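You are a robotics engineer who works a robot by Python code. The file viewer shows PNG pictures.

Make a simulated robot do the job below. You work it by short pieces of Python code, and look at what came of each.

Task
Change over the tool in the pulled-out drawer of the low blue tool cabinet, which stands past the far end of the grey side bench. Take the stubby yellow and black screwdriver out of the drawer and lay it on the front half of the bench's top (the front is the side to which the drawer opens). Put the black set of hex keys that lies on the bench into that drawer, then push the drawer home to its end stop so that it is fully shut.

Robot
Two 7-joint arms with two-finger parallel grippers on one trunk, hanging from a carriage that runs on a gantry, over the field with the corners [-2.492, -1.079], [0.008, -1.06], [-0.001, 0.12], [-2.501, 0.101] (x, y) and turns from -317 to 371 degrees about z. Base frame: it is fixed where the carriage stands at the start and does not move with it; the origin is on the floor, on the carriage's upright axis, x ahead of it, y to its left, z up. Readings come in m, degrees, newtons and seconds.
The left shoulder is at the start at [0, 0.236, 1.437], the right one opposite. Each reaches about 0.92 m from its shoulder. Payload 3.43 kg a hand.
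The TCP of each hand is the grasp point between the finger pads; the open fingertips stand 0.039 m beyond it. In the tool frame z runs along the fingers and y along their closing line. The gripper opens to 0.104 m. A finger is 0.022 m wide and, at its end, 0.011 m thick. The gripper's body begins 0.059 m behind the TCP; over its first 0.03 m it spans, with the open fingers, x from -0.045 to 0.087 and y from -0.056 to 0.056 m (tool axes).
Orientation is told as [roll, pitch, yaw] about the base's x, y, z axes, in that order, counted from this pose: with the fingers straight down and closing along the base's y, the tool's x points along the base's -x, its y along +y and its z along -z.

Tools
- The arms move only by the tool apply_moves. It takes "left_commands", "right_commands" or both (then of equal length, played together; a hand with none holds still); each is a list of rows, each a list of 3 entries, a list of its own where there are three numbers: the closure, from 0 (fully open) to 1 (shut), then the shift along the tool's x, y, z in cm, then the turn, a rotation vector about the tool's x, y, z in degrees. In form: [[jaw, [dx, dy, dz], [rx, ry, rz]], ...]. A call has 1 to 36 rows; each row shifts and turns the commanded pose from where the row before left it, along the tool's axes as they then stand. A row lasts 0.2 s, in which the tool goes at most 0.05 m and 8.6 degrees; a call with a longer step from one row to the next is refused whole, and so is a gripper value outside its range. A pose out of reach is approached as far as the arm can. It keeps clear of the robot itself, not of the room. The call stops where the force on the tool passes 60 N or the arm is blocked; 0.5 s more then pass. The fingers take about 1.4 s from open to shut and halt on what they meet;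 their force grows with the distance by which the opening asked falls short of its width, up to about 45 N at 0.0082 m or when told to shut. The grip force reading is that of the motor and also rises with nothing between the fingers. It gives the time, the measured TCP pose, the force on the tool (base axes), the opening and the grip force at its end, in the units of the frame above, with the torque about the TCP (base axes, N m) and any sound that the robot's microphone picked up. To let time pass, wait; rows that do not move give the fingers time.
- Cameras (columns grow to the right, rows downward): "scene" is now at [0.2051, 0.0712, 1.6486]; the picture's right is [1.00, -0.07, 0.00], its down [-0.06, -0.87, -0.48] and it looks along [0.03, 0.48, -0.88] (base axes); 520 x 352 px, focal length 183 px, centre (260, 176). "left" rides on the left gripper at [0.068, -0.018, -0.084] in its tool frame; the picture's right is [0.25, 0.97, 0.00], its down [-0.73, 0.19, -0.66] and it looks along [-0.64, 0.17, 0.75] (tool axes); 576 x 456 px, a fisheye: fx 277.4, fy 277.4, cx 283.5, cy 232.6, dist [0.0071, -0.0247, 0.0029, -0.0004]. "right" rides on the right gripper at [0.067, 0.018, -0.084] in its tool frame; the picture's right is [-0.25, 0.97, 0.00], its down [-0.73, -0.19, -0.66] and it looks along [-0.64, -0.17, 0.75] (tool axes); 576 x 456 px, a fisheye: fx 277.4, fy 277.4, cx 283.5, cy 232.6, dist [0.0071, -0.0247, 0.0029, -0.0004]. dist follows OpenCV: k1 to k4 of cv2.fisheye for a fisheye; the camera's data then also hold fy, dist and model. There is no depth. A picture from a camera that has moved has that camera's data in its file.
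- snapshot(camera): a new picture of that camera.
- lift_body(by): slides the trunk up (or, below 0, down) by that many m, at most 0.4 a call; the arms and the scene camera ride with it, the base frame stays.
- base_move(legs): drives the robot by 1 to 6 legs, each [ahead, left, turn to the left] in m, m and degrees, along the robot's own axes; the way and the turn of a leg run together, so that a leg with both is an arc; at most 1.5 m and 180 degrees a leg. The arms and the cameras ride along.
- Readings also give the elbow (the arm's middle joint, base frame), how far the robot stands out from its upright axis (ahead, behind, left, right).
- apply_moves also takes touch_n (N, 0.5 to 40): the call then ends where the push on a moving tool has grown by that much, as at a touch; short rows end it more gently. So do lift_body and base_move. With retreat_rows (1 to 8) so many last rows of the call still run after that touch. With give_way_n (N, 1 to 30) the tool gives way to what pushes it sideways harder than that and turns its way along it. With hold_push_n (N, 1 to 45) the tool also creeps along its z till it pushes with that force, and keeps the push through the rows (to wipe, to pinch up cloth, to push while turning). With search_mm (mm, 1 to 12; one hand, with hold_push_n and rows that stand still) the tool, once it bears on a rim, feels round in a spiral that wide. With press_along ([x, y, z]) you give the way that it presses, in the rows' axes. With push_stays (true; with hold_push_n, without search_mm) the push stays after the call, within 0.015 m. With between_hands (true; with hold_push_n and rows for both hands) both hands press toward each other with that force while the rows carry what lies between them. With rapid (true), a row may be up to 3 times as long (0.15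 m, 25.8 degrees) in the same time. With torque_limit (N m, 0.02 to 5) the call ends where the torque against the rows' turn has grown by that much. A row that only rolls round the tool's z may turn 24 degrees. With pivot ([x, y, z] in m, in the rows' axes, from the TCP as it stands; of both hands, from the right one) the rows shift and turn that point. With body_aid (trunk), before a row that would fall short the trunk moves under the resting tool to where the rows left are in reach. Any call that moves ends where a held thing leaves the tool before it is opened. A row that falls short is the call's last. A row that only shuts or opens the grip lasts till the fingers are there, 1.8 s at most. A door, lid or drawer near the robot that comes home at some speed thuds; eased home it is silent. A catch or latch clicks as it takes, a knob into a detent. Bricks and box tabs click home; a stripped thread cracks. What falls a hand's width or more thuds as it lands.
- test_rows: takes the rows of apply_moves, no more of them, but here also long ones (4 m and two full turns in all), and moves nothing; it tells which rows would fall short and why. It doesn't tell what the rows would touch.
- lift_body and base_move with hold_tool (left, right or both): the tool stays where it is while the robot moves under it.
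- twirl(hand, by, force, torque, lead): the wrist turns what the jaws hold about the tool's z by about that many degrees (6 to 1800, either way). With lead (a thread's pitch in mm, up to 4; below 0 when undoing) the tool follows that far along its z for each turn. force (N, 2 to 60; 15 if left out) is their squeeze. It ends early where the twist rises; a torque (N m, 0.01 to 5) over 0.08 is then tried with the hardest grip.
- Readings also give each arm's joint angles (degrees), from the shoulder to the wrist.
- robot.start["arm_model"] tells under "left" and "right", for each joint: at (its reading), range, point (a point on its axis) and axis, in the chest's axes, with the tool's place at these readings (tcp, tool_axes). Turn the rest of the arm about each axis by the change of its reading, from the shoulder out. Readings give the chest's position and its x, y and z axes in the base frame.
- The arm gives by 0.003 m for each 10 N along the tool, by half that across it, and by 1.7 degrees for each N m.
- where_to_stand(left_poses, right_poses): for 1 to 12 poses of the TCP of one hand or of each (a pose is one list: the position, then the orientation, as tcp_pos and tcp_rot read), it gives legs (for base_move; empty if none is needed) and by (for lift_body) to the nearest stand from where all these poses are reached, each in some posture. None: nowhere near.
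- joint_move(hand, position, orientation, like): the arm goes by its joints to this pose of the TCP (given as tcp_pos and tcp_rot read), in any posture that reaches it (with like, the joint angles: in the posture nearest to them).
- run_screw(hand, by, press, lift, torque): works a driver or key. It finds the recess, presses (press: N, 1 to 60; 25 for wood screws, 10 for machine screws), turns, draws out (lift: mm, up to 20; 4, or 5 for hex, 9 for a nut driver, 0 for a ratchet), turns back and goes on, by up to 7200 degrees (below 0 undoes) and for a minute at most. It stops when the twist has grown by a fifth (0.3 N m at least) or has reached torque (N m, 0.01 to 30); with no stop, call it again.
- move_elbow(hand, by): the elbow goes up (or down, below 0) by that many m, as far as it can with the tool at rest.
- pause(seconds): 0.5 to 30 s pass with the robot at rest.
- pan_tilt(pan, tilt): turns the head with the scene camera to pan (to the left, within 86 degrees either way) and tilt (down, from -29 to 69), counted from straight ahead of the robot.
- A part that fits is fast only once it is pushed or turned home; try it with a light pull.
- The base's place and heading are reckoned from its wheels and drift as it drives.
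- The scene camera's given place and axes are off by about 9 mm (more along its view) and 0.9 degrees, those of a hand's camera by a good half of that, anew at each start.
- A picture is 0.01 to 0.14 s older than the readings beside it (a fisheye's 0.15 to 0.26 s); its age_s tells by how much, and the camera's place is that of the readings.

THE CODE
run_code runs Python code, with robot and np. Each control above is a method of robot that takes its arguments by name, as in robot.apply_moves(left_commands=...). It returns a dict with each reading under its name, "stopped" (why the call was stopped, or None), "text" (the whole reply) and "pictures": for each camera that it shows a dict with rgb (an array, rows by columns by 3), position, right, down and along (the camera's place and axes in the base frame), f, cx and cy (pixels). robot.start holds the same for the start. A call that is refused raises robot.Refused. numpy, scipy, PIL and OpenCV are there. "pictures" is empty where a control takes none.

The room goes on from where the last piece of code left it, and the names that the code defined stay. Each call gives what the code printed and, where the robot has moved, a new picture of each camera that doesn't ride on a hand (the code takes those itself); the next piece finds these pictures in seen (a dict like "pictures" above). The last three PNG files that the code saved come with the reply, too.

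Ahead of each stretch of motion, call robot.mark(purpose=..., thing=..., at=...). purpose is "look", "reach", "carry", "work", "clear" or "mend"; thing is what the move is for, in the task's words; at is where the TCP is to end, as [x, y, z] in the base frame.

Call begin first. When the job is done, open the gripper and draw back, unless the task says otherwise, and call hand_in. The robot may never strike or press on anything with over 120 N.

Request:
begin()

```text
The code runs in /workdir/runs/start0.
time: 0.0
left_tcp_pos: [0.3053, 0.4052, 1.0928]
left_tcp_rot: [-0.1, 0.0, 0.0]
left_force: [1.2, -0.5, -0.9]
left_torque: [0.0, -0.02, -0.01]
left_finger_gap: 0.1039
left_grasp_force: 0.0
left_joint angles: [29.2, -41.2, 64.7, 91.5, 114.9, 153.8, 85.8]
left_elbow: [-0.0051, 0.2346, 1.1823]
right_tcp_pos: [0.3993, -0.3376, 1.0868]
right_tcp_rot: [0.0, 0.1, 0.0]
right_force: [0.5, 0.4, -0.1]
right_torque: [-0.04, 0.0, 0.02]
right_finger_gap: 0.104
right_grasp_force: 0.1
right_joint angles: [14.3, -25.6, 60.6, 79.3, 116.5, 152.0, 102.2]
right_elbow: [0.0531, -0.2464, 1.1804]
trunk travel left (down, up): [-0.45, 0.19]
robot x, y, heading: [0.0003, -0.0011, -0.2]
stands out: [0.455, 0.183, 0.472, 0.404]
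chest position: [0.0001, -0.0006, 1.4367]
chest axes: [[1.0, 0.0, 0.0], [0.0, 1.0, 0.0], [0.0, 0.0, 1.0]]
head pan, tilt: [85.9, 61.3]
at 0 s; pictures: scene
```

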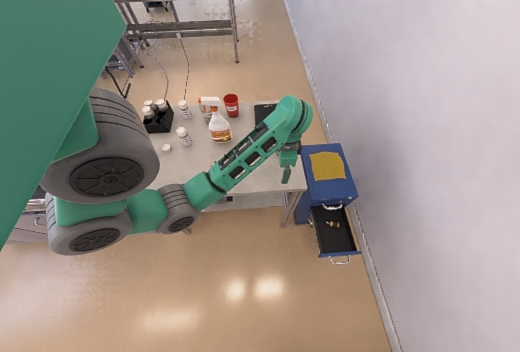

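```python
from PIL import Image
import json
print({k:v for k,v in robot.start.items() if k not in ('pictures','text')})
p=robot.start['pictures']
for k,v in p.items(): print(k,{a:b for a,b in v.items() if a!='rgb'})
def save(rgb,name,s=1,box=None):
    im=Image.fromarray(rgb)
    if box: im=im.crop(box)
    im=im.resize((int(im.width*s),int(im.height*s)),Image.LANCZOS); im.save(name)
save(p['scene']['rgb'],'s.png',3)
L=robot.snapshot(camera='left');R=robot.snapshot(camera='right')
print(L.keys())
save(L['pictures']['left']['rgb'],'l.png',2)
save(R['pictures']['right']['rgb'],'r.png',2)
```

```text
{'stopped': None, 'time': 0.0, 'left_tcp_pos': [0.3053, 0.4052, 1.0928], 'left_tcp_rot': [-0.1, 0.0, 0.0], 'left_force': [1.2, -0.5, -0.9], 'left_torque': [0.0, -0.02, -0.01], 'left_finger_gap': 0.1039, 'left_grasp_force': 0.0, 'left_joint angles': [29.2, -41.2, 64.7, 91.5, 114.9, 153.8, 85.8], 'left_elbow': [-0.0051, 0.2346, 1.1823], 'right_tcp_pos': [0.3993, -0.3376, 1.0868], 'right_tcp_rot': [0.0, 0.1, 0.0], 'right_force': [0.5, 0.4, -0.1], 'right_torque': [-0.04, 0.0, 0.02], 'right_finger_gap': 0.104, 'right_grasp_force': 0.1, 'right_joint angles': [14.3, -25.6, 60.6, 79.3, 116.5, 152.0, 102.2], 'right_elbow': [0.0531, -0.2464, 1.1804], 'trunk travel left (down, up)': [-0.45, 0.19], 'robot x, y, heading': [0.0003, -0.0011, -0.2], 'stands out': [0.455, 0.183, 0.472, 0.404], 'chest position': [0.0001, -0.0006, 1.4367], 'chest axes': [[1.0, 0.0, 0.0], [0.0, 1.0, 0.0], [0.0, 0.0, 1.0]], 'head pan, tilt': [85.9, 61.3], 'arm_model': {'left': {'at': [29.15, -41.24, 64.74, 91.53, 114.93, 153.83, 85.78], 'range': [[-107.0, 107.0], [-66.0, 124.0], [-26.0, 95.0], [2.0, 147.0], [-164.0, 164.0], [-164.0, 164.0], [-172.0, 172.0]], 'point': [[0.0, 0.2359, 0.1028], [0.0, 0.2359, 0.0], [-0.0931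, 0.184, -0.1216], [-0.0068, 0.2321, -0.2549], [0.1025, 0.2931, -0.2379], [0.3051, 0.4061, -0.1296], [0.3051, 0.4061, -0.1996]], 'axis': [[0.0, 0.0, 1.0], [0.4872, -0.8733, 0.0], [0.4872, -0.8733, 0.0], [0.4872, -0.8733, 0.0], [-0.7914, -0.4414, -0.423], [-0.8637, -0.0638, 0.5], [-0.0002, 0.0, 1.0]], 'slides': [False, False, False, False, False, False, False], 'tcp': [0.3052, 0.4061, -0.3441], 'tool_axes': [[-1.0, -0.0001, -0.0002], [-0.0001, 1.0, 0.0], [0.0002, 0.0, -1.0]]}, 'right': {'at': [14.32, -25.61, 60.6, 79.33, 116.54, 151.95, 102.22], 'range': [[-107.0, 107.0], [-66.0, 124.0], [-26.0, 95.0], [2.0, 147.0], [-164.0, 164.0], [-164.0, 164.0], [-172.0, 172.0]], 'point': [[0.0, -0.2359, 0.1028], [0.0, -0.2359, 0.0], [-0.0677, -0.2186, -0.1458], [0.0519, -0.2492, -0.2568], [0.1733, -0.2802, -0.2413], [0.3994, -0.3379, -0.1359], [0.3994, -0.3379, -0.2059]], 'axis': [[0.0, 0.0, -1.0], [-0.2474, -0.9689, 0.0], [-0.2474, -0.9689, 0.0], [-0.2474, -0.9689, 0.0], [0.883, -0.2255, 0.4117], [0.8464, 0.1832, -0.5], [0.0002, 0.0001, -1.0]], 'slides': [False, False, False, False, False, False, False], 'tcp': [0.3994, -0.3379, -0.3504], 'tool_axes': [[-1.0, 0.0, -0.0002], [0.0, 1.0, 0.0001], [0.0002, 0.0001, -1.0]]}}}
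scene {'position': array([0.2051, 0.0712, 1.6486]), 'right': array([ 0.9975, -0.0707,  0.    ]), 'down': array([-0.062 , -0.8749, -0.4803]), 'along': array([ 0.034 ,  0.4791, -0.8771]), 'f': 183.1, 'cx': 260.0, 'cy': 176.0, 'age_s': 0.104}
right {'position': array([ 0.3323, -0.32  ,  1.1696]), 'right': array([0.2531, 0.9674, 0.0011]), 'down': array([ 0.7289, -0.1916,  0.6572]), 'along': array([ 0.636 , -0.1655, -0.7537]), 'f': 277.4, 'cx': 283.5, 'cy': 232.6, 'fy': 277.4, 'dist': array([ 0.0071, -0.0247,  0.0029, -0.0004]), 'model': 'fisheye', 'age_s': 0.181}
left {'position': array([0.2381, 0.3889, 1.1756]), 'right': array([-2.544e-01,  9.671e-01, -8.000e-04]), 'down': array([0.728 , 0.192 , 0.6581]), 'along': array([ 0.6366,  0.1669, -0.7529]), 'f': 277.4, 'cx': 283.5, 'cy': 232.6, 'fy': 277.4, 'dist': array([ 0.0071, -0.0247,  0.0029, -0.0004]), 'model': 'fisheye', 'age_s': 0.231}
dict_keys(['stopped', 'text', 'taken', 'pictures'])
at 0 s; pictures: s.png, l.png, r.png
```

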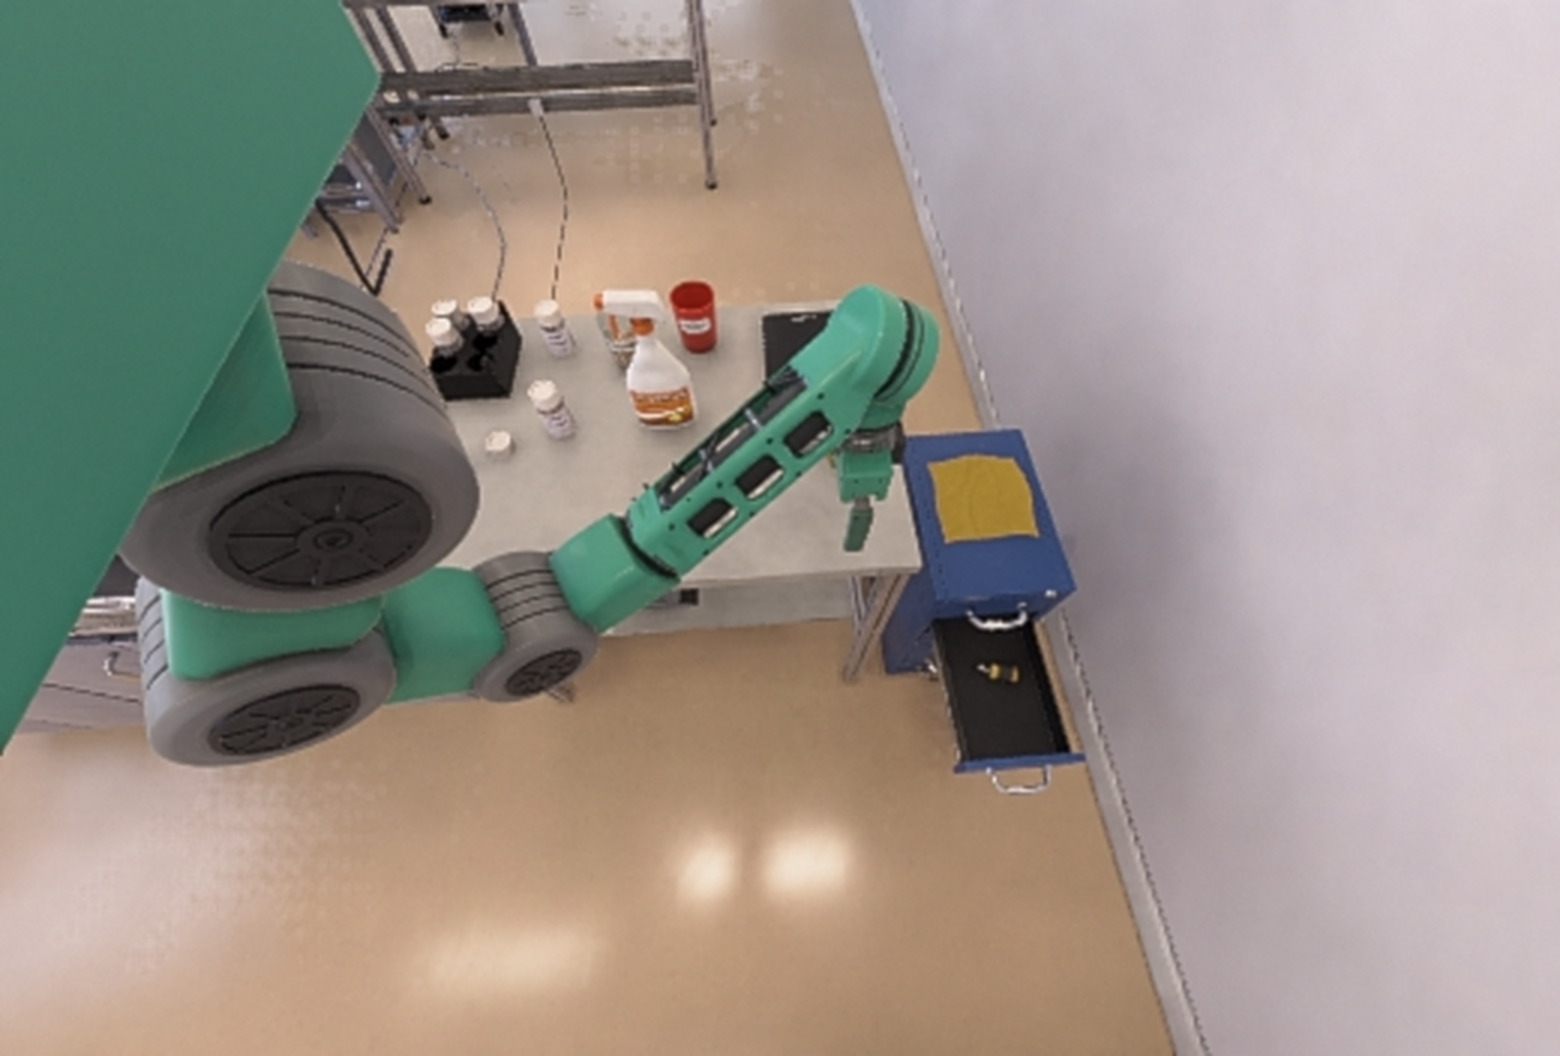

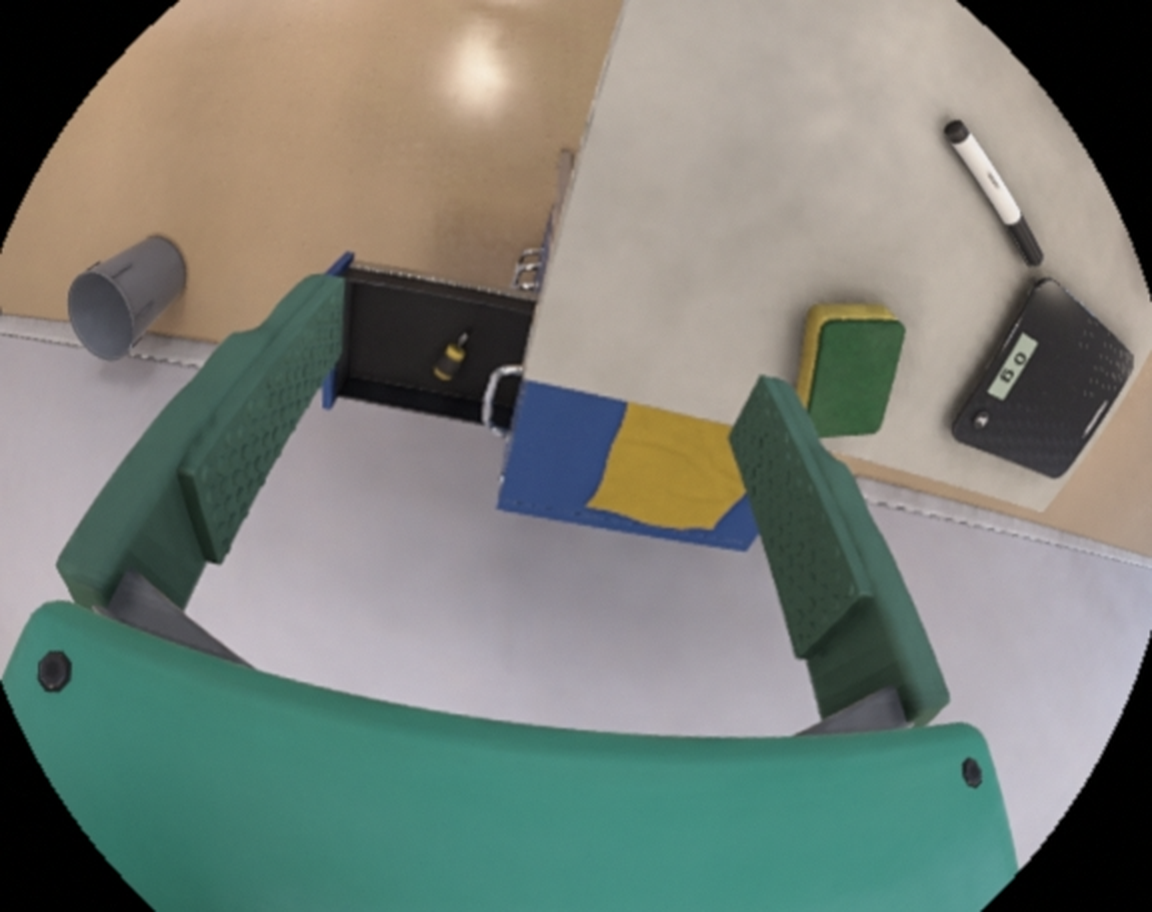

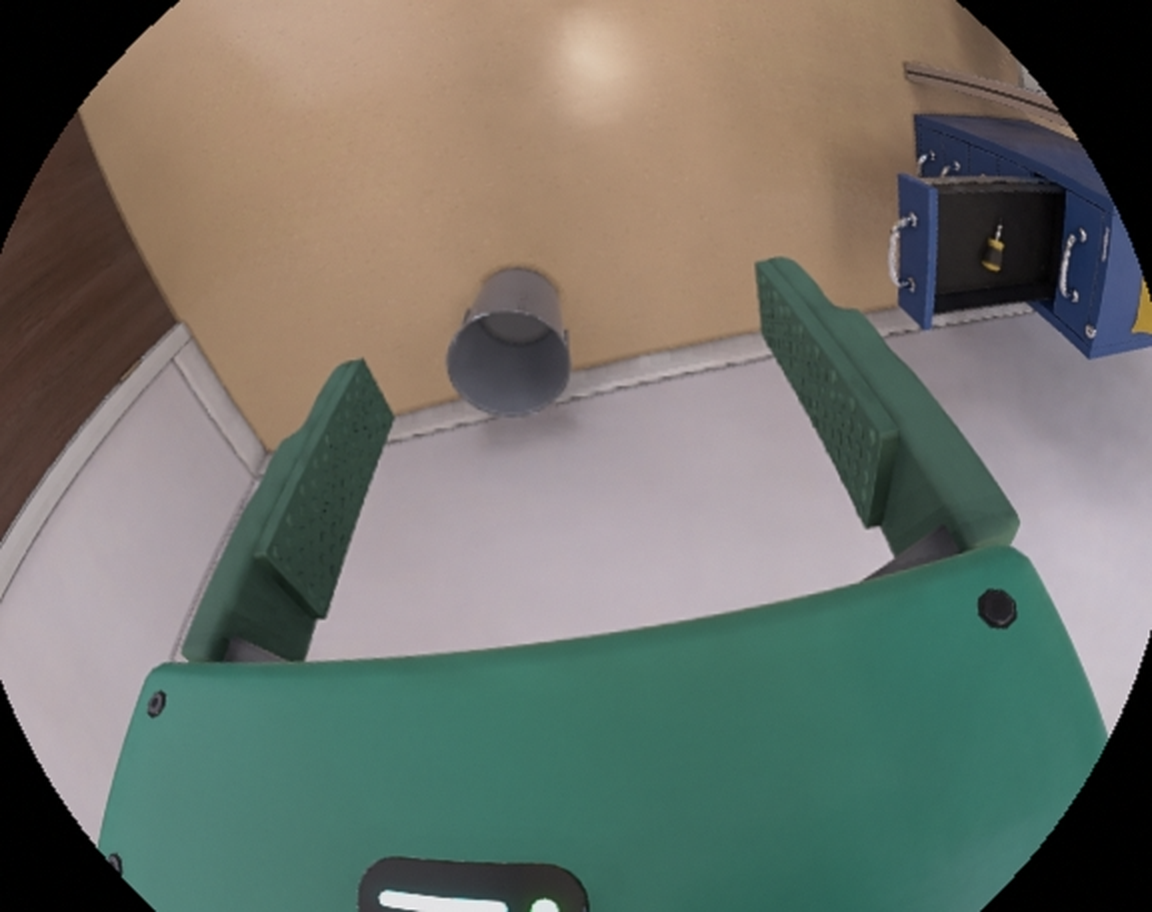

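```python
import cv2
from scipy.spatial.transform import Rotation as Rot
S0=p['scene'];L0=L['pictures']['left'];R0=R['pictures']['right']
def ray(c,u,v):
    if 'dist' in c:
        K=np.array([[c['f'],0,c['cx']],[0,c['fy'],c['cy']],[0,0,1]])
        x=(u-c['cx'])/c['f'];y=(v-c['cy'])/c['fy'];rd=np.hypot(x,y);k=c['dist']
        th=rd
        for i in range(30):
            f=th*(1+k[0]*th**2+k[1]*th**4+k[2]*th**6+k[3]*th**8)-rd
            df=1+3*k[0]*th**2+5*k[1]*th**4+7*k[2]*th**6+9*k[3]*th**8
            th-=f/df
        d=np.array([np.sin(th)*x/max(rd,1e-9),np.sin(th)*y/max(rd,1e-9),np.cos(th)])
    else:
        d=np.array([(u-c['cx'])/c['f'],(v-c['cy'])/c['f'],1]);d/=np.linalg.norm(d)
    w=d[0]*np.array(c['right'])+d[1]*np.array(c['down'])+d[2]*np.array(c['along'])
    return np.array(c['position']),w/np.linalg.norm(w)
def proj(c,P):
    d=np.array(P)-c['position'];x,y,z=d@c['right'],d@c['down'],d@c['along']
    if 'dist' in c:
        r=np.hypot(x,y);th=np.arctan2(r,z);k=c['dist']
        rd=th*(1+k[0]*th**2+k[1]*th**4+k[2]*th**6+k[3]*th**8)
        return np.array([c['cx']+c['f']*rd*x/r,c['cy']+c['fy']*rd*y/r])
    return np.array([c['cx']+c['f']*x/z,c['cy']+c['f']*y/z])
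def tri(obs):
    A=np.zeros((3,3));b=np.zeros(3);rs=[ray(*o) for o in obs]
    for o,d in rs:
        M=np.eye(3)-np.outer(d,d);A+=M;b+=M@o
    P=np.linalg.solve(A,b)
    return P.round(4),[round(float(np.linalg.norm(np.cross(P-o,d))),4) for o,d in rs]
def onz(c,u,v,z):
    o,d=ray(c,u,v);return (o+d*(z-o[2])/d[2]).round(4)
def zoom(c,box,name,s=6,grid=10,gamma=1.0):
    from PIL import ImageDraw
    a=c['rgb']
    if gamma!=1: a=(255*(a/255.)**gamma).astype(np.uint8)
    im=Image.fromarray(a).crop(box);im=im.resize((im.width*s,im.height*s),Image.BICUBIC)
    d=ImageDraw.Draw(im)
    for u in range((box[0]//grid+1)*grid,box[2],grid):
        x=(u-box[0]+.5)*s;d.line([(x,0),(x,8)],fill=(255,0,0));d.text((x+2,8),str(u),fill=(255,0,0))
    for v in range((box[1]//grid+1)*grid,box[3],grid):
        y=(v-box[1]+.5)*s;d.line([(0,y),(8,y)],fill=(255,0,0));d.text((10,y-5),str(v),fill=(255,0,0))
    im.save(name)
zoom(S0,(270,130,390,280),'a.png',7)
zoom(L0,(140,105,400,290),'b.png',5)
zoom(R0,(425,25,576,190),'c.png',6)
print(tri([(S0,332.3,223.6),(L0,225,180),(R0,497,126)]))
```

```text
(array([0.6944, 0.3295, 0.4353]), [0.0145, 0.009, 0.0144])
at 0 s; pictures: a.png, b.png, c.png
```

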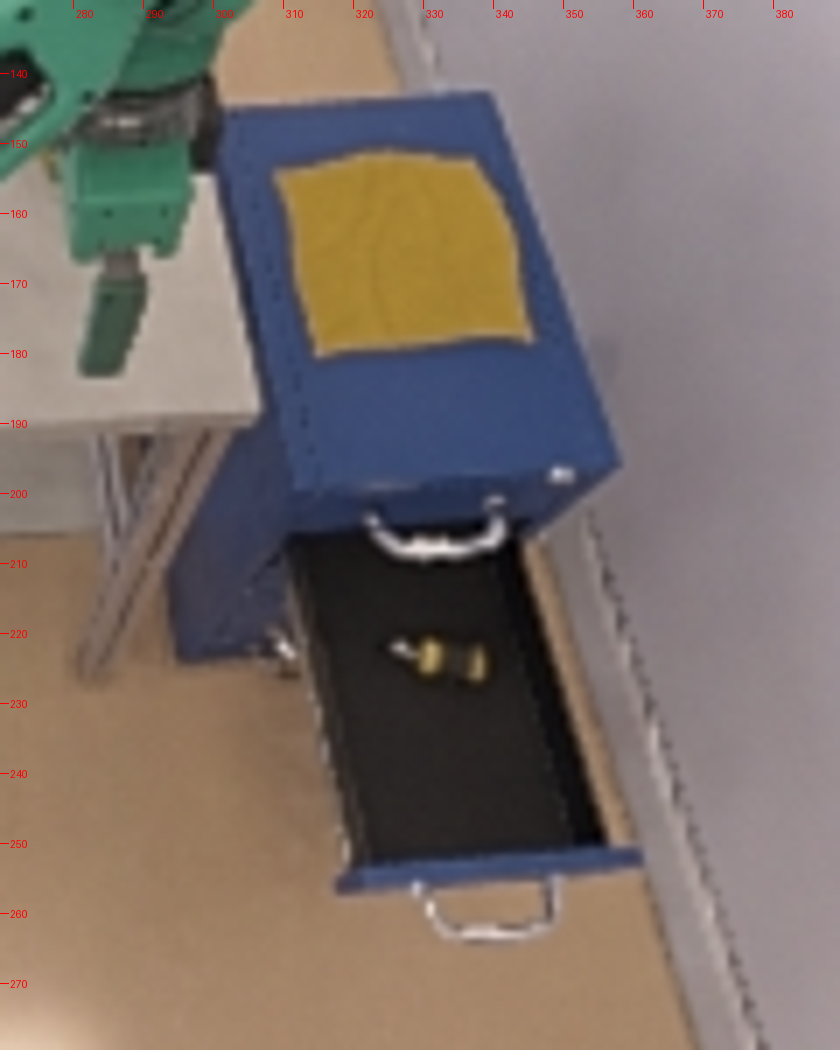

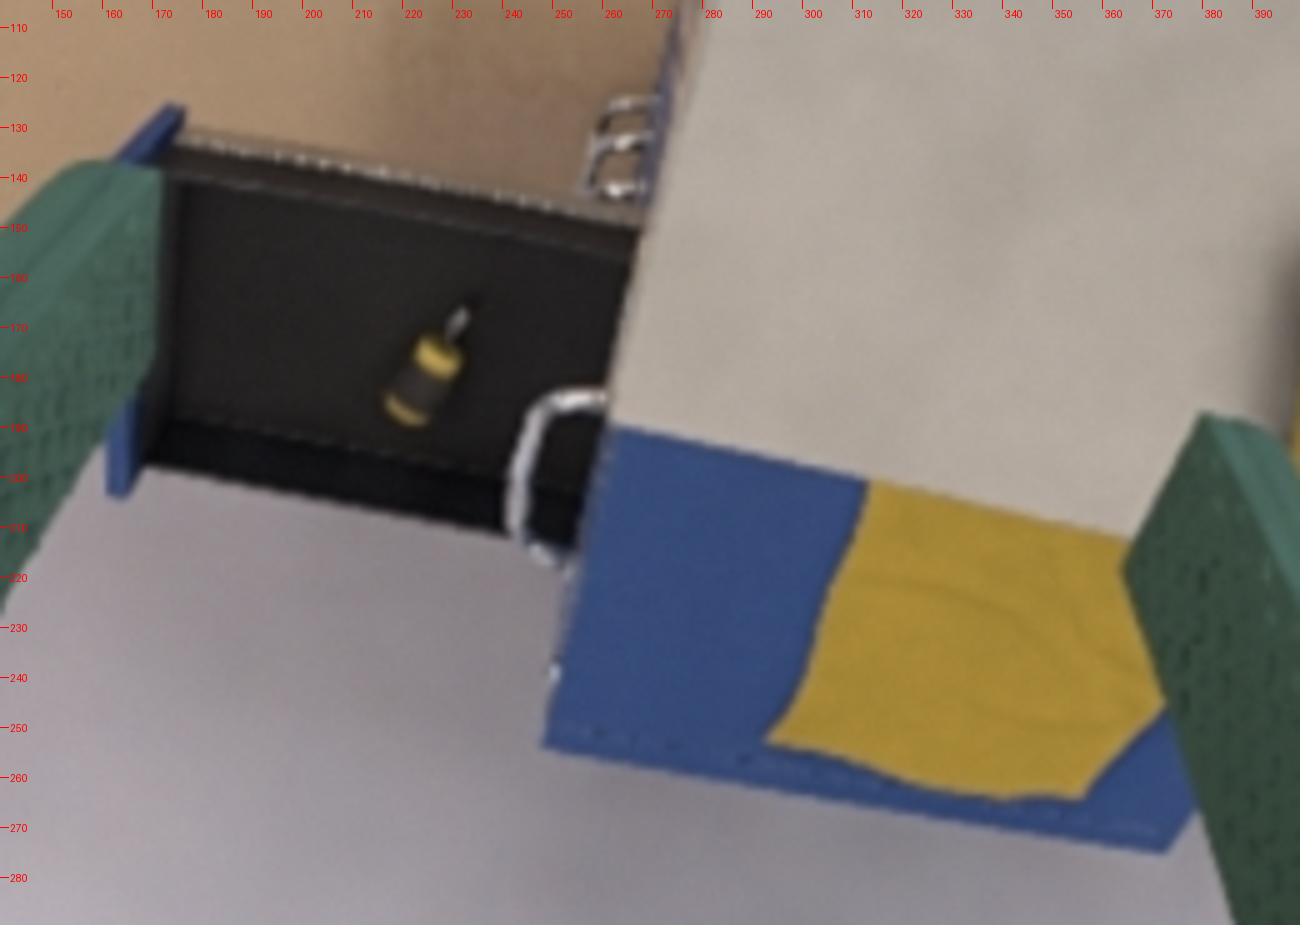

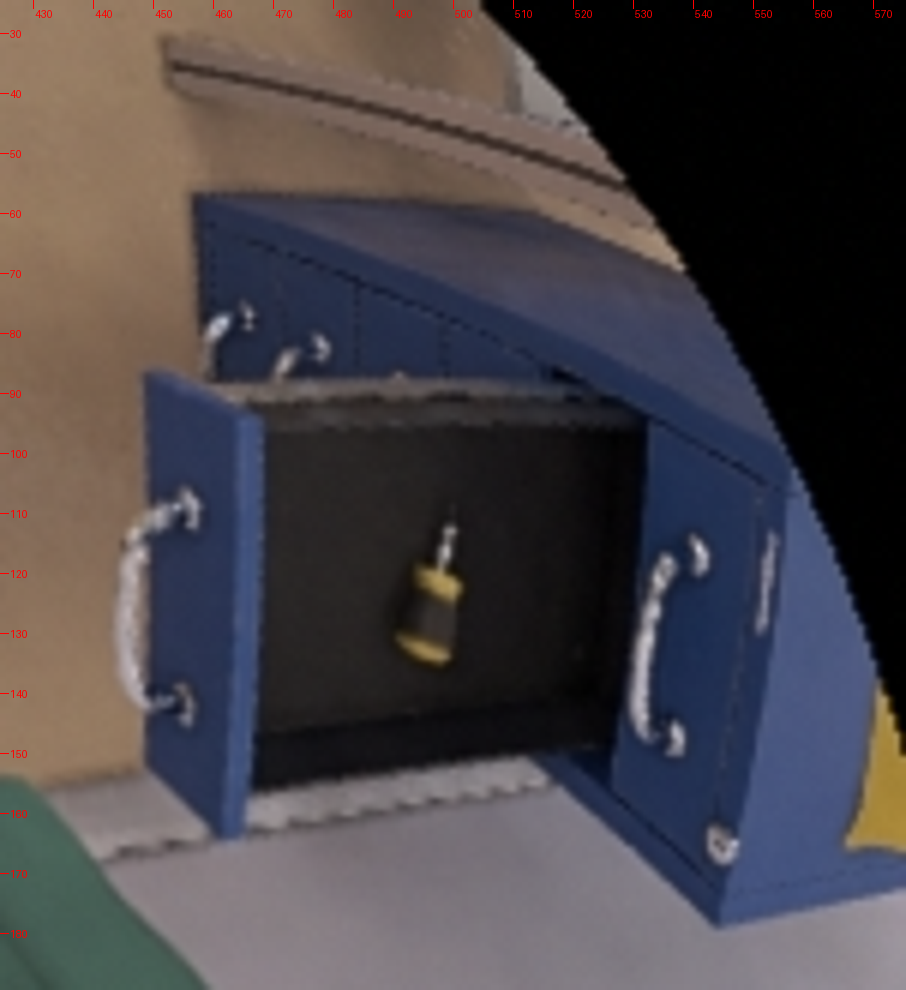

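```python
pts={'cabTFR':[(S0,358.4,195.9),(L0,248.1,253.7),(R0,544.5,178.8)],
'cabTFL':[(S0,311.6,199.2),(R0,555.7,101.5)],
'cabTBR':[(S0,339.5,142.6),(L0,372.9,275.1)],
'drTR':[(S0,361.2,251.8),(L0,163.1,203.9),(R0,463.2,164.2)],
'drTL':[(S0,317.5,255.8),(R0,466.2,93.2)],
'drBL':[(L0,174.5,125.5),(R0,448.8,86.3)],
'cabBFL':[(S0,294.8,224.1),(R0,456.8,56.8)],
'leg':[(S0,282.4,226.9),(R0,452.5,35.3)],
'bench':[(S0,306.9,188.4),(L0,261.5,188.9)],
'sdF':[(S0,330.9,223.4),(L0,227.1,175.7),(R0,497.5,121.5)],
'sdB':[(S0,337.8,224.5),(L0,220.5,186.9),(R0,495.2,132.5)],
'cloth':[(S0,345.8,178.4),(L0,292.5,252.5),(R0,565.5,165.5)],
'hTop':[(S0,330.8,207.3),(L0,243.2,201),(R0,532.7,132)],
'hDr':[(S0,339,262.5),(R0,446,127)],
}
for k,o in pts.items():
    print(k,tri(o), 'LR:',tri(o[1:]) if len(o)==3 else '')
print('wall',onz(S0,359,271,0),onz(S0,370,283,0),onz(S0,390,350,0),onz(R0,433,153,0),onz(R0,300,183,0))
zoom(S0,(100,80,330,240),'a.png',6)
zoom(S0,(0,170,200,300),'b.png',6)
```

```text
cabTFR (array([0.8111, 0.4426, 0.6185]), [0.018, 0.0084, 0.0174]) LR: (array([0.7971, 0.4326, 0.6218]), [0.0089, 0.0089])
cabTFL (array([0.5415, 0.464 , 0.588 ]), [0.0105, 0.0105]) LR: 
cabTBR (array([0.8399, 0.869 , 0.5965]), [0.0099, 0.0099]) LR: 
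drTR (array([0.789 , 0.146 , 0.4971]), [0.0156, 0.0067, 0.0159]) LR: (array([0.7792, 0.1405, 0.4993]), [0.0088, 0.0088])
drTL (array([0.5501, 0.153 , 0.4735]), [0.0013, 0.0013]) LR: 
drBL (array([0.5533, 0.1357, 0.4039]), [0.0079, 0.0079]) LR: 
cabBFL (array([ 0.5394,  0.4685, -0.0545]), [0.0174, 0.0174]) LR: 
leg (array([ 0.4247,  0.4491, -0.0443]), [0.013, 0.013]) LR: 
bench (array([0.4476, 0.4155, 0.8554]), [0.0077, 0.0077]) LR: 
sdF (array([0.6822, 0.333 , 0.4316]), [0.0168, 0.0078, 0.0165]) LR: (array([0.6733, 0.325 , 0.4343]), [0.0092, 0.0092])
sdB (array([0.7205, 0.3196, 0.441 ]), [0.0181, 0.0088, 0.0184]) LR: (array([0.7106, 0.311 , 0.444 ]), [0.0105, 0.0105])
cloth (array([0.7703, 0.5638, 0.6203]), [0.0176, 0.0086, 0.0183]) LR: (array([0.756 , 0.5513, 0.6247]), [0.0097, 0.0097])
hTop (array([0.665 , 0.3995, 0.5584]), [0.0148, 0.0134, 0.0167]) LR: (array([0.6607, 0.3891, 0.5606]), [0.0126, 0.0126])
hDr (array([0.6813, 0.1111, 0.4205]), [0.0073, 0.0073]) LR: 
wall [0.9972 0.0521 0.    ] [ 1.0552 -0.0351  0.    ] [ 1.0498 -0.4264  0.    ] [0.999 0.278 0.   ] [ 1.0285 -0.4173  0.    ]
at 0 s; pictures: a.png, b.png
```

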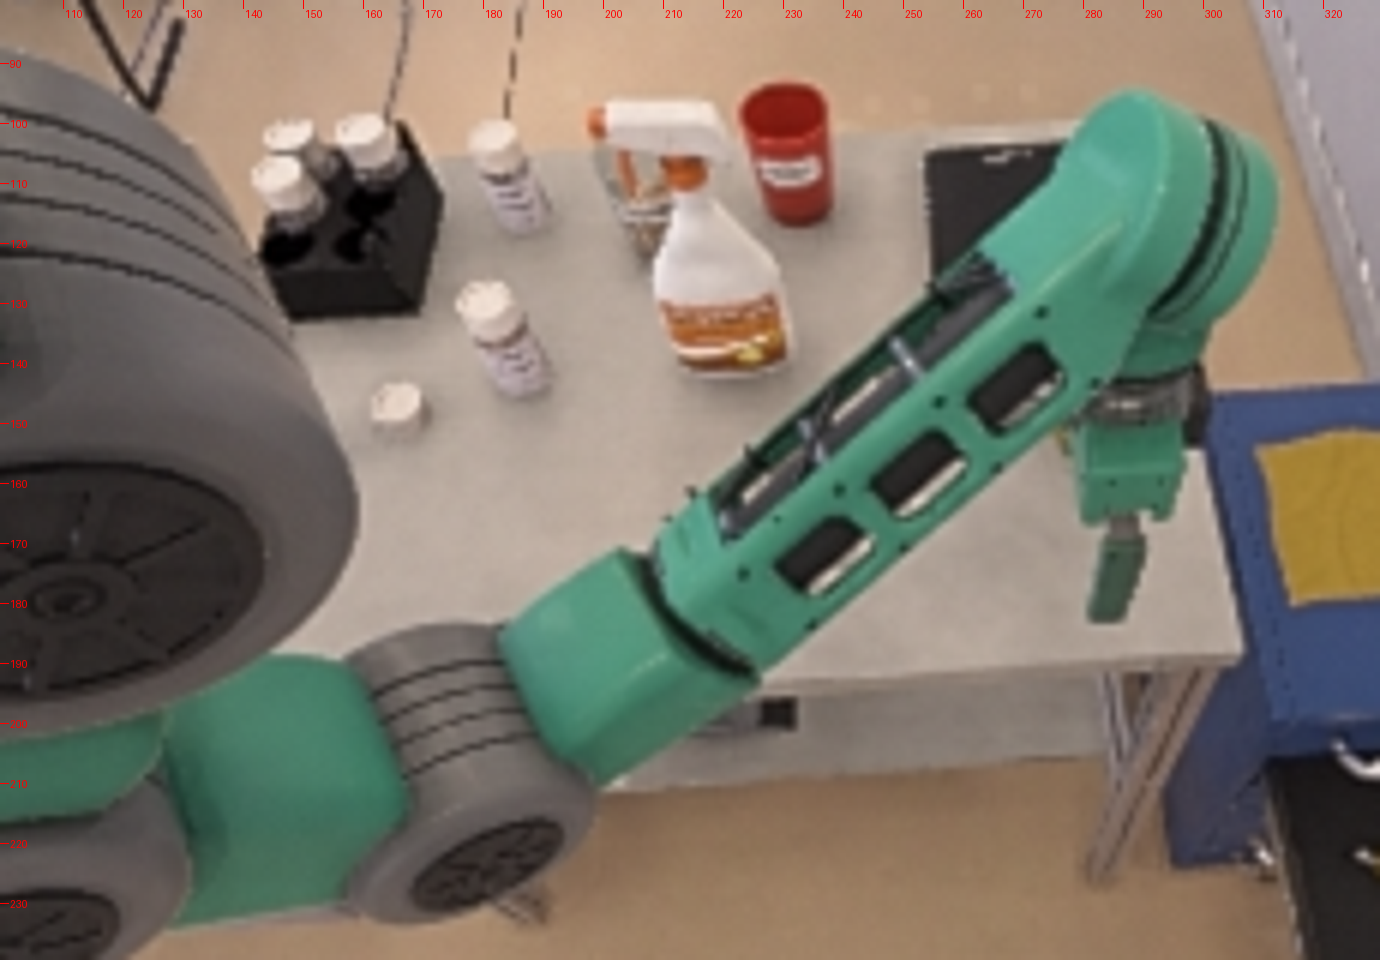

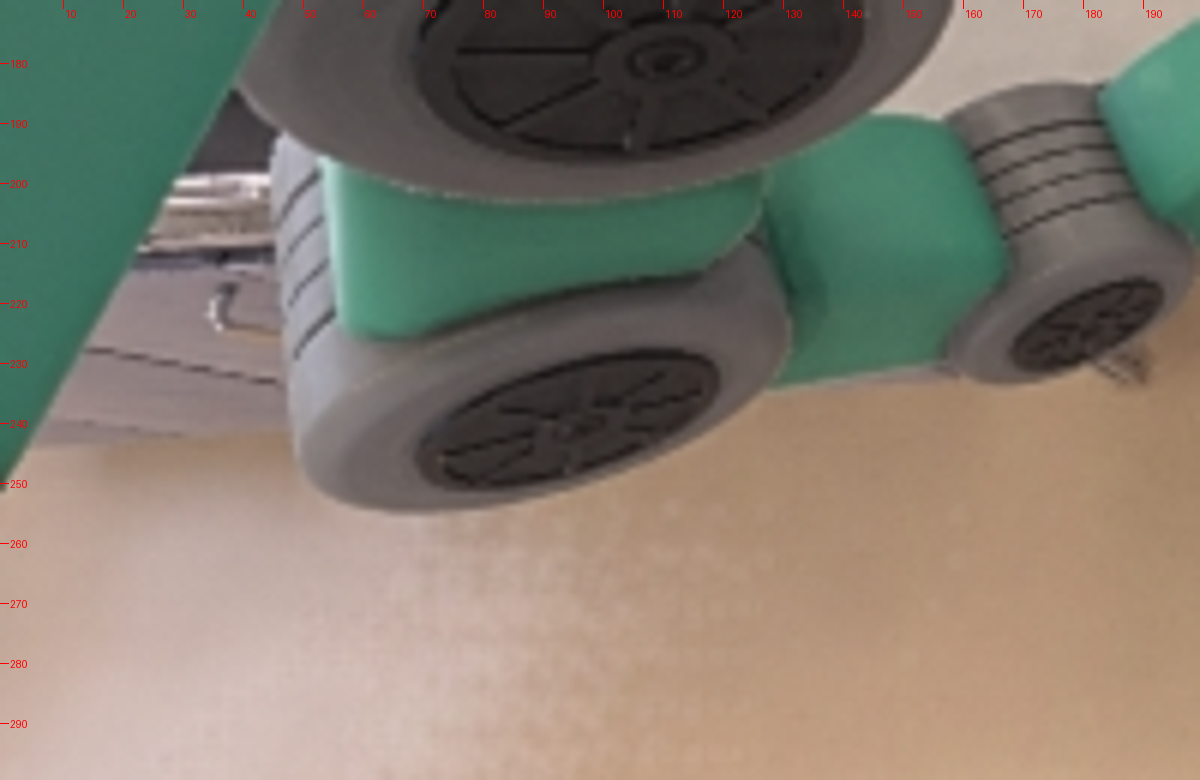

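```python
AM=robot.start['arm_model']
R_0=np.diag([-1.,1,-1])
def Rof(rpy): return Rot.from_euler('xyz',rpy,degrees=True).as_matrix()@R_0
def rpyof(Rm): return Rot.from_matrix(Rm@R_0.T).as_euler('xyz',degrees=True)
def fk(hand,q,chest=np.zeros(3),hd=0):
    m=AM[hand];Rm=np.eye(3);t=np.zeros(3);P=[]
    for i in range(7):
        a=np.array(m['axis'][i]);a=a/np.linalg.norm(a);pt=np.array(m['point'][i])
        P.append(Rm@pt+t)
        Ri=Rot.from_rotvec(a*np.radians(q[i]-m['at'][i])).as_matrix()
        t=t+Rm@(pt-Ri@pt);Rm=Rm@Ri
    P.append(Rm@np.array(m['tcp'])+t)
    H=Rot.from_euler('z',hd,degrees=True).as_matrix()
    return np.array(P)@H.T+chest,H@Rm@np.array(m['tool_axes']).T
from scipy.optimize import least_squares
def ik(hand,pos,Rm,chest,hd,q0=None):
    m=AM[hand];rg=np.array(m['range']);q0=np.array(m['at'] if q0 is None else q0,float)
    def f(q):
        P,Rr=fk(hand,q,chest,hd)
        return np.r_[(P[-1]-pos)*100,Rot.from_matrix(Rr@Rm.T).as_rotvec()*30,(q-q0)*0.0005]
    r=least_squares(f,np.clip(q0,rg[:,0]+1,rg[:,1]-1),bounds=(rg[:,0],rg[:,1]))
    return r.x.round(1),np.linalg.norm(r.fun[:6]).round(3)
for h in ('left','right'):
    P,_=fk(h,AM[h]['at']);print(h,np.linalg.norm(np.diff(P,axis=0),axis=1))
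for poses in ([[0.70,0.32,0.46,0,0,-19]],[[0.70,0.32,0.46,15,0,-19]],[[0.70,0.32,0.46,0,0,-19],[0.67,0.08,0.46,0,0,0],[0.3,0.5,0.9,0,0,0]]):
    print('L',robot.where_to_stand(left_poses=poses)['text'])
    print('R',robot.where_to_stand(right_poses=poses)['text'])
```

```text
left [0.1028     0.16170275 0.16592224 0.126319   0.25601689 0.07
 0.14450003]
right [0.1028     0.16167937 0.16601663 0.12625058 0.25604621 0.07
 0.1445    ]
L legs: [[-0.0009, 0.1165, 0.0], [0.0, 0.0, -60.0]]
by: -0.4
R legs: [[-0.0009, 0.1165, 0.0], [0.0, 0.0, 90.0]]
by: -0.4
L legs: [[-0.0006, 0.075, 0.0], [0.0, 0.0, -60.0]]
by: -0.4
R legs: [[-0.0009, 0.1165, 0.0], [0.0, 0.0, 90.0]]
by: -0.4
L legs: None
by: None
R legs: None
by: None
at 0 s; pictures: scene
```

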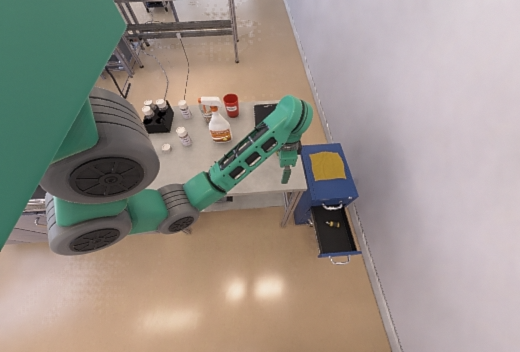

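```python
def projN(c,P):
    d=P-c['position'];x,y,z=d@c['right'],d@c['down'],d@c['along']
    if 'dist' in c:
        r=np.hypot(x,y)+1e-12;th=np.arctan2(r,z);k=c['dist']
        rd=th*(1+k[0]*th**2+k[1]*th**4+k[2]*th**6+k[3]*th**8)
        return c['cx']+c['f']*rd*x/r,c['cy']+c['fy']*rd*y/r
    z=np.where(z>0.01,z,1e-6)
    return c['cx']+c['f']*x/z,c['cy']+c['f']*y/z
def ortho(c,z,xr,yr,res,name=None,step=0.1,gamma=1.0):
    from PIL import ImageDraw
    xs=np.arange(xr[0],xr[1],res);ys=np.arange(yr[1],yr[0],-res)
    X,Y=np.meshgrid(xs,ys);P=np.stack([X,Y,np.full_like(X,z)],-1)
    u,v=projN(c,P)
    a=c['rgb']
    if gamma!=1: a=(255*(a/255.)**gamma).astype(np.uint8)
    im=Image.fromarray(cv2.remap(a,u.astype(np.float32),v.astype(np.float32),cv2.INTER_CUBIC))
    d=ImageDraw.Draw(im)
    for x in np.arange(np.ceil(xr[0]/step)*step,xr[1],step):
        d.text(((x-xr[0])/res+2,2),'%.2f'%x,fill=(255,0,0))
        for y in np.arange(np.ceil(yr[0]/step)*step,yr[1],step):
            a,b=(x-xr[0])/res,(yr[1]-y)/res
            d.line([(a-3,b),(a+3,b)],fill=(255,0,0));d.line([(a,b-3),(a,b+3)],fill=(255,0,0))
    for y in np.arange(np.ceil(yr[0]/step)*step,yr[1],step): d.text((2,(yr[1]-y)/res),'%.2f'%y,fill=(255,0,0))
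    if name: im.save(name)
    return im
ortho(S0,0.855,(-0.9,0.6),(0.25,1.1),0.00125,'a.png')
ortho(L0,0.855,(-0.2,0.6),(0.25,1.1),0.001,'b.png')
for h,hd,b in (('left',-60,(0,0.11)),('left',-45,(0,0.11)),('left',-45,(0,0.0)),('left',-30,(0,0.11)),('right',90,(0,0.11)),('right',70,(0,0.11)),('right',90,(0,0.0))):
  for z in (1.15,1.1,1.04):
    q,e=ik(h,np.array([0.70,0.32,0.47]),Rof([12,0,-19]),np.array([b[0],b[1],z]),hd)
    print(h,hd,b,z,q,e,fk(h,q,np.array([b[0],b[1],z]),hd)[0][3].round(2))
```

```text
left -60 (0, 0.11) 1.15 [ 65.9  17.   11.2  37.2 147.7  71.6 140.9] 0.0 [0.36 0.24 0.87]
left -60 (0, 0.11) 1.1 [ 65.9   7.4  20.9  46.6 144.5  83.  134.7] 0.0 [0.33 0.24 0.82]
left -60 (0, 0.11) 1.04 [ 65.9   0.4  28.9  54.8 140.4  94.8 128.1] 0.0 [0.32 0.24 0.76]
left -45 (0, 0.11) 1.15 [ 45.1  35.1  -1.6  26.1 148.3  66.  150.2] 0.001 [0.38 0.28 0.9 ]
left -45 (0, 0.11) 1.1 [ 45.1  19.   14.   39.  144.7  81.  141.9] 0.0 [0.34 0.28 0.83]
left -45 (0, 0.11) 1.04 [ 45.1  10.3  23.8  48.1 140.3  93.8 134.7] 0.0 [0.32 0.28 0.77]
left -45 (0, 0.0) 1.15 [ 57.1  48.4 -13.   18.8 151.2  56.6 142.4] 0.239 [0.41 0.22 0.93]
left -45 (0, 0.0) 1.1 [ 57.1  23.6  11.2  35.8 147.2  76.4 131.8] 0.0 [0.35 0.21 0.84]
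left -45 (0, 0.0) 1.04 [ 57.1  13.8  22.   45.4 142.9  89.7 124.6] 0.0 [0.33 0.2  0.77]
left -30 (0, 0.11) 1.15 [ 26.5  49.9 -13.   18.7 149.7  59.4 157. ] 2.814 [0.37 0.3  0.94]
left -30 (0, 0.11) 1.1 [ 26.3  53.4 -12.9  18.8 148.   66.6 153.8] 0.08 [0.38 0.3  0.91]
left -30 (0, 0.11) 1.04 [ 26.3  27.9  12.9  36.6 142.   88.6 141.6] 0.0 [0.33 0.3  0.8 ]
right 90 (0, 0.11) 1.15 [ 75.   23.7 -13.   65.1 164.   91.7 172. ] 9.389 [0.36 0.14 0.85]
right 90 (0, 0.11) 1.1 [ 75.2  22.1 -13.   72.3 164.   96.8 172. ] 7.51 [0.36 0.14 0.8 ]
right 90 (0, 0.11) 1.04 [ 74.8  20.1 -13.   82.4 160.7 105.5 172. ] 6.086 [0.34 0.14 0.73]
right 70 (0, 0.11) 1.15 [ 49.1  30.2 -13.   58.9 164.   92.8 172. ] 13.437 [0.38 0.09 0.87]
right 70 (0, 0.11) 1.1 [ 49.2  29.9 -13.   63.9 164.   97.6 172. ] 11.459 [0.37 0.09 0.82]
right 70 (0, 0.11) 1.04 [ 49.4  29.1 -13.   70.8 164.  103.3 172. ] 9.799 [0.37 0.09 0.75]
right 90 (0, 0.0) 1.15 [ 66.6  30.3 -13.   59.3 164.   94.1 172. ] 14.796 [0.39 0.07 0.87]
right 90 (0, 0.0) 1.1 [ 66.7  30.1 -13.   64.  164.   98.8 172. ] 12.878 [0.39 0.07 0.82]
right 90 (0, 0.0) 1.04 [ 66.9  29.6 -13.   70.6 164.  104.4 172. ] 11.242 [0.38 0.06 0.76]
at 0 s; pictures: a.png, b.png
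```

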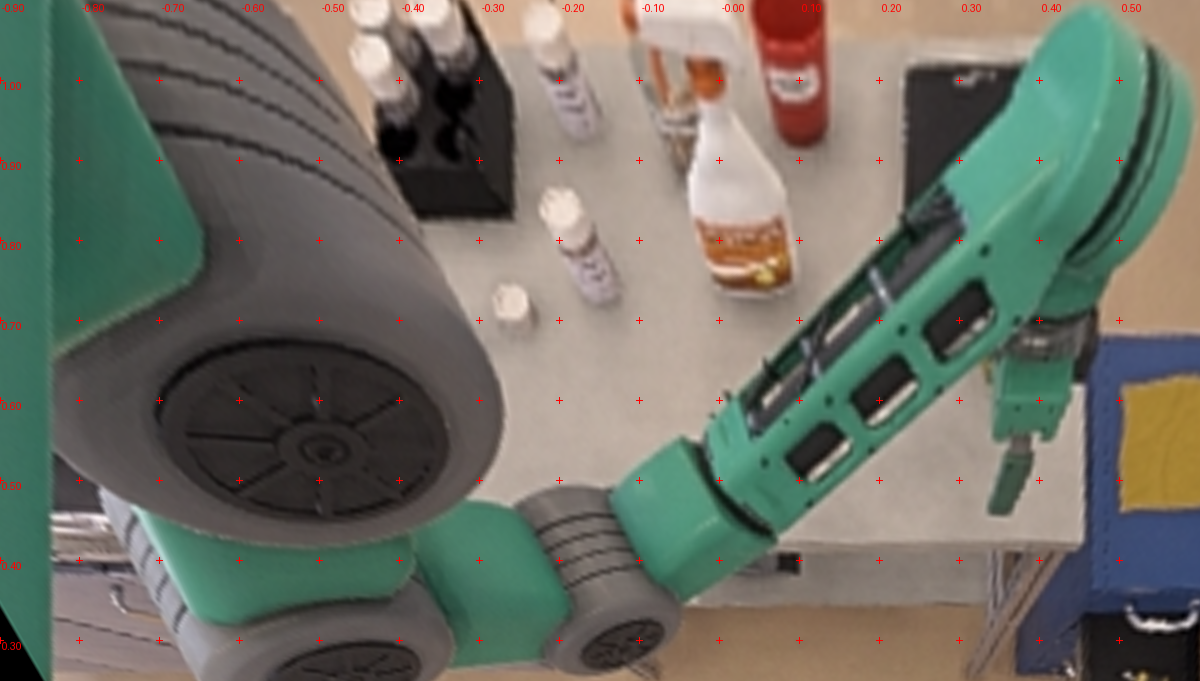

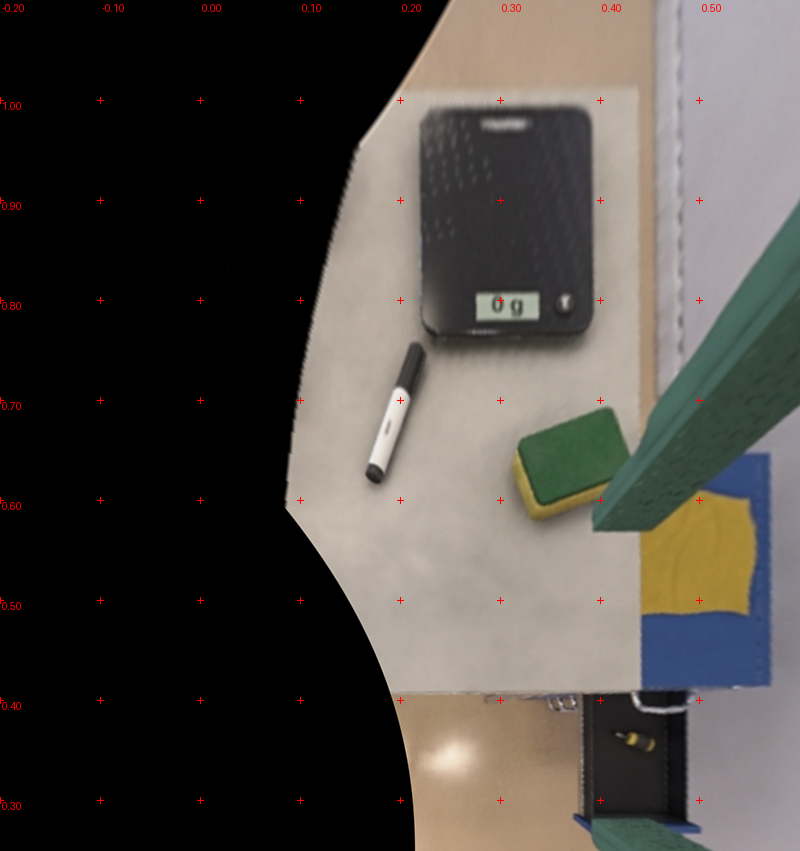

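```python
def show(r,keys=('stopped','time','left_tcp_pos','left_tcp_rot','left_force','left_torque','left_finger_gap','left_grasp_force','left_joint angles','left_elbow','right_tcp_pos','robot x, y, heading','chest position')):
    global last
    last=r
    for k in keys:
        if k in r: print(k,r[k])
    for k in r:
        if 'sound' in k or 'hear' in k: print(k,r[k])
def snap(c): return robot.snapshot(camera=c)['pictures'][c]
robot.mark(purpose='reach',thing='stubby yellow and black screwdriver',at=[0.70,0.32,0.47])
r=robot.base_move(legs=[[-0.005,0.025,-20]])
show(r);print(r['text'])
S1=snap('scene');L1=snap('left');R1=snap('right')
save(S1['rgb'],'s.png',3);save(L1['rgb'],'l.png',2);save(R1['rgb'],'r.png',2)
```

```text
stopped None
time 1.7
left_tcp_pos [0.4252, 0.3027, 1.0923]
left_tcp_rot [0.1, -0.1, -20.1]
left_force [0.2, -0.3, -0.3]
left_torque [-0.01, -0.04, -0.03]
left_finger_gap 0.1039
left_grasp_force 0.0
left_joint angles [29.1, -41.3, 64.8, 91.5, 114.9, 153.8, 85.8]
left_elbow [0.0738, 0.2447, 1.1806]
right_tcp_pos [0.2581, -0.4282, 1.0873]
robot x, y, heading [-0.0026, 0.0229, -20.2]
chest position [-0.0014, 0.0258, 1.4367]
time: 1.7
left_tcp_pos: [0.4252, 0.3027, 1.0923]
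left_tcp_rot: [0.1, -0.1, -20.1]
left_force: [0.2, -0.3, -0.3]
left_torque: [-0.01, -0.04, -0.03]
left_finger_gap: 0.1039
left_grasp_force: 0.0
left_joint angles: [29.1, -41.3, 64.8, 91.5, 114.9, 153.8, 85.8]
left_elbow: [0.0738, 0.2447, 1.1806]
right_tcp_pos: [0.2581, -0.4282, 1.0873]
right_tcp_rot: [0.0, 0.0, -20.0]
right_force: [0.2, 0.4, -0.6]
right_torque: [0.04, -0.04, -0.05]
right_finger_gap: 0.104
right_grasp_force: 0.0
right_joint angles: [14.3, -25.6, 60.6, 79.3, 116.6, 151.9, 102.2]
right_elbow: [-0.04, -0.2247, 1.1784]
trunk travel left (down, up): [-0.45, 0.19]
robot x, y, heading: [-0.0026, 0.0229, -20.2]
stands out: [0.455, 0.183, 0.472, 0.404]
chest position: [-0.0014, 0.0258, 1.4367]
chest axes: [[0.9391, -0.3436, 0.0], [0.3436, 0.9391, 0.0001], [-0.0001, -0.0001, 1.0]]
head pan, tilt: [85.9, 61.3]
at 2 s; pictures: scene, s.png, l.png, r.png
```

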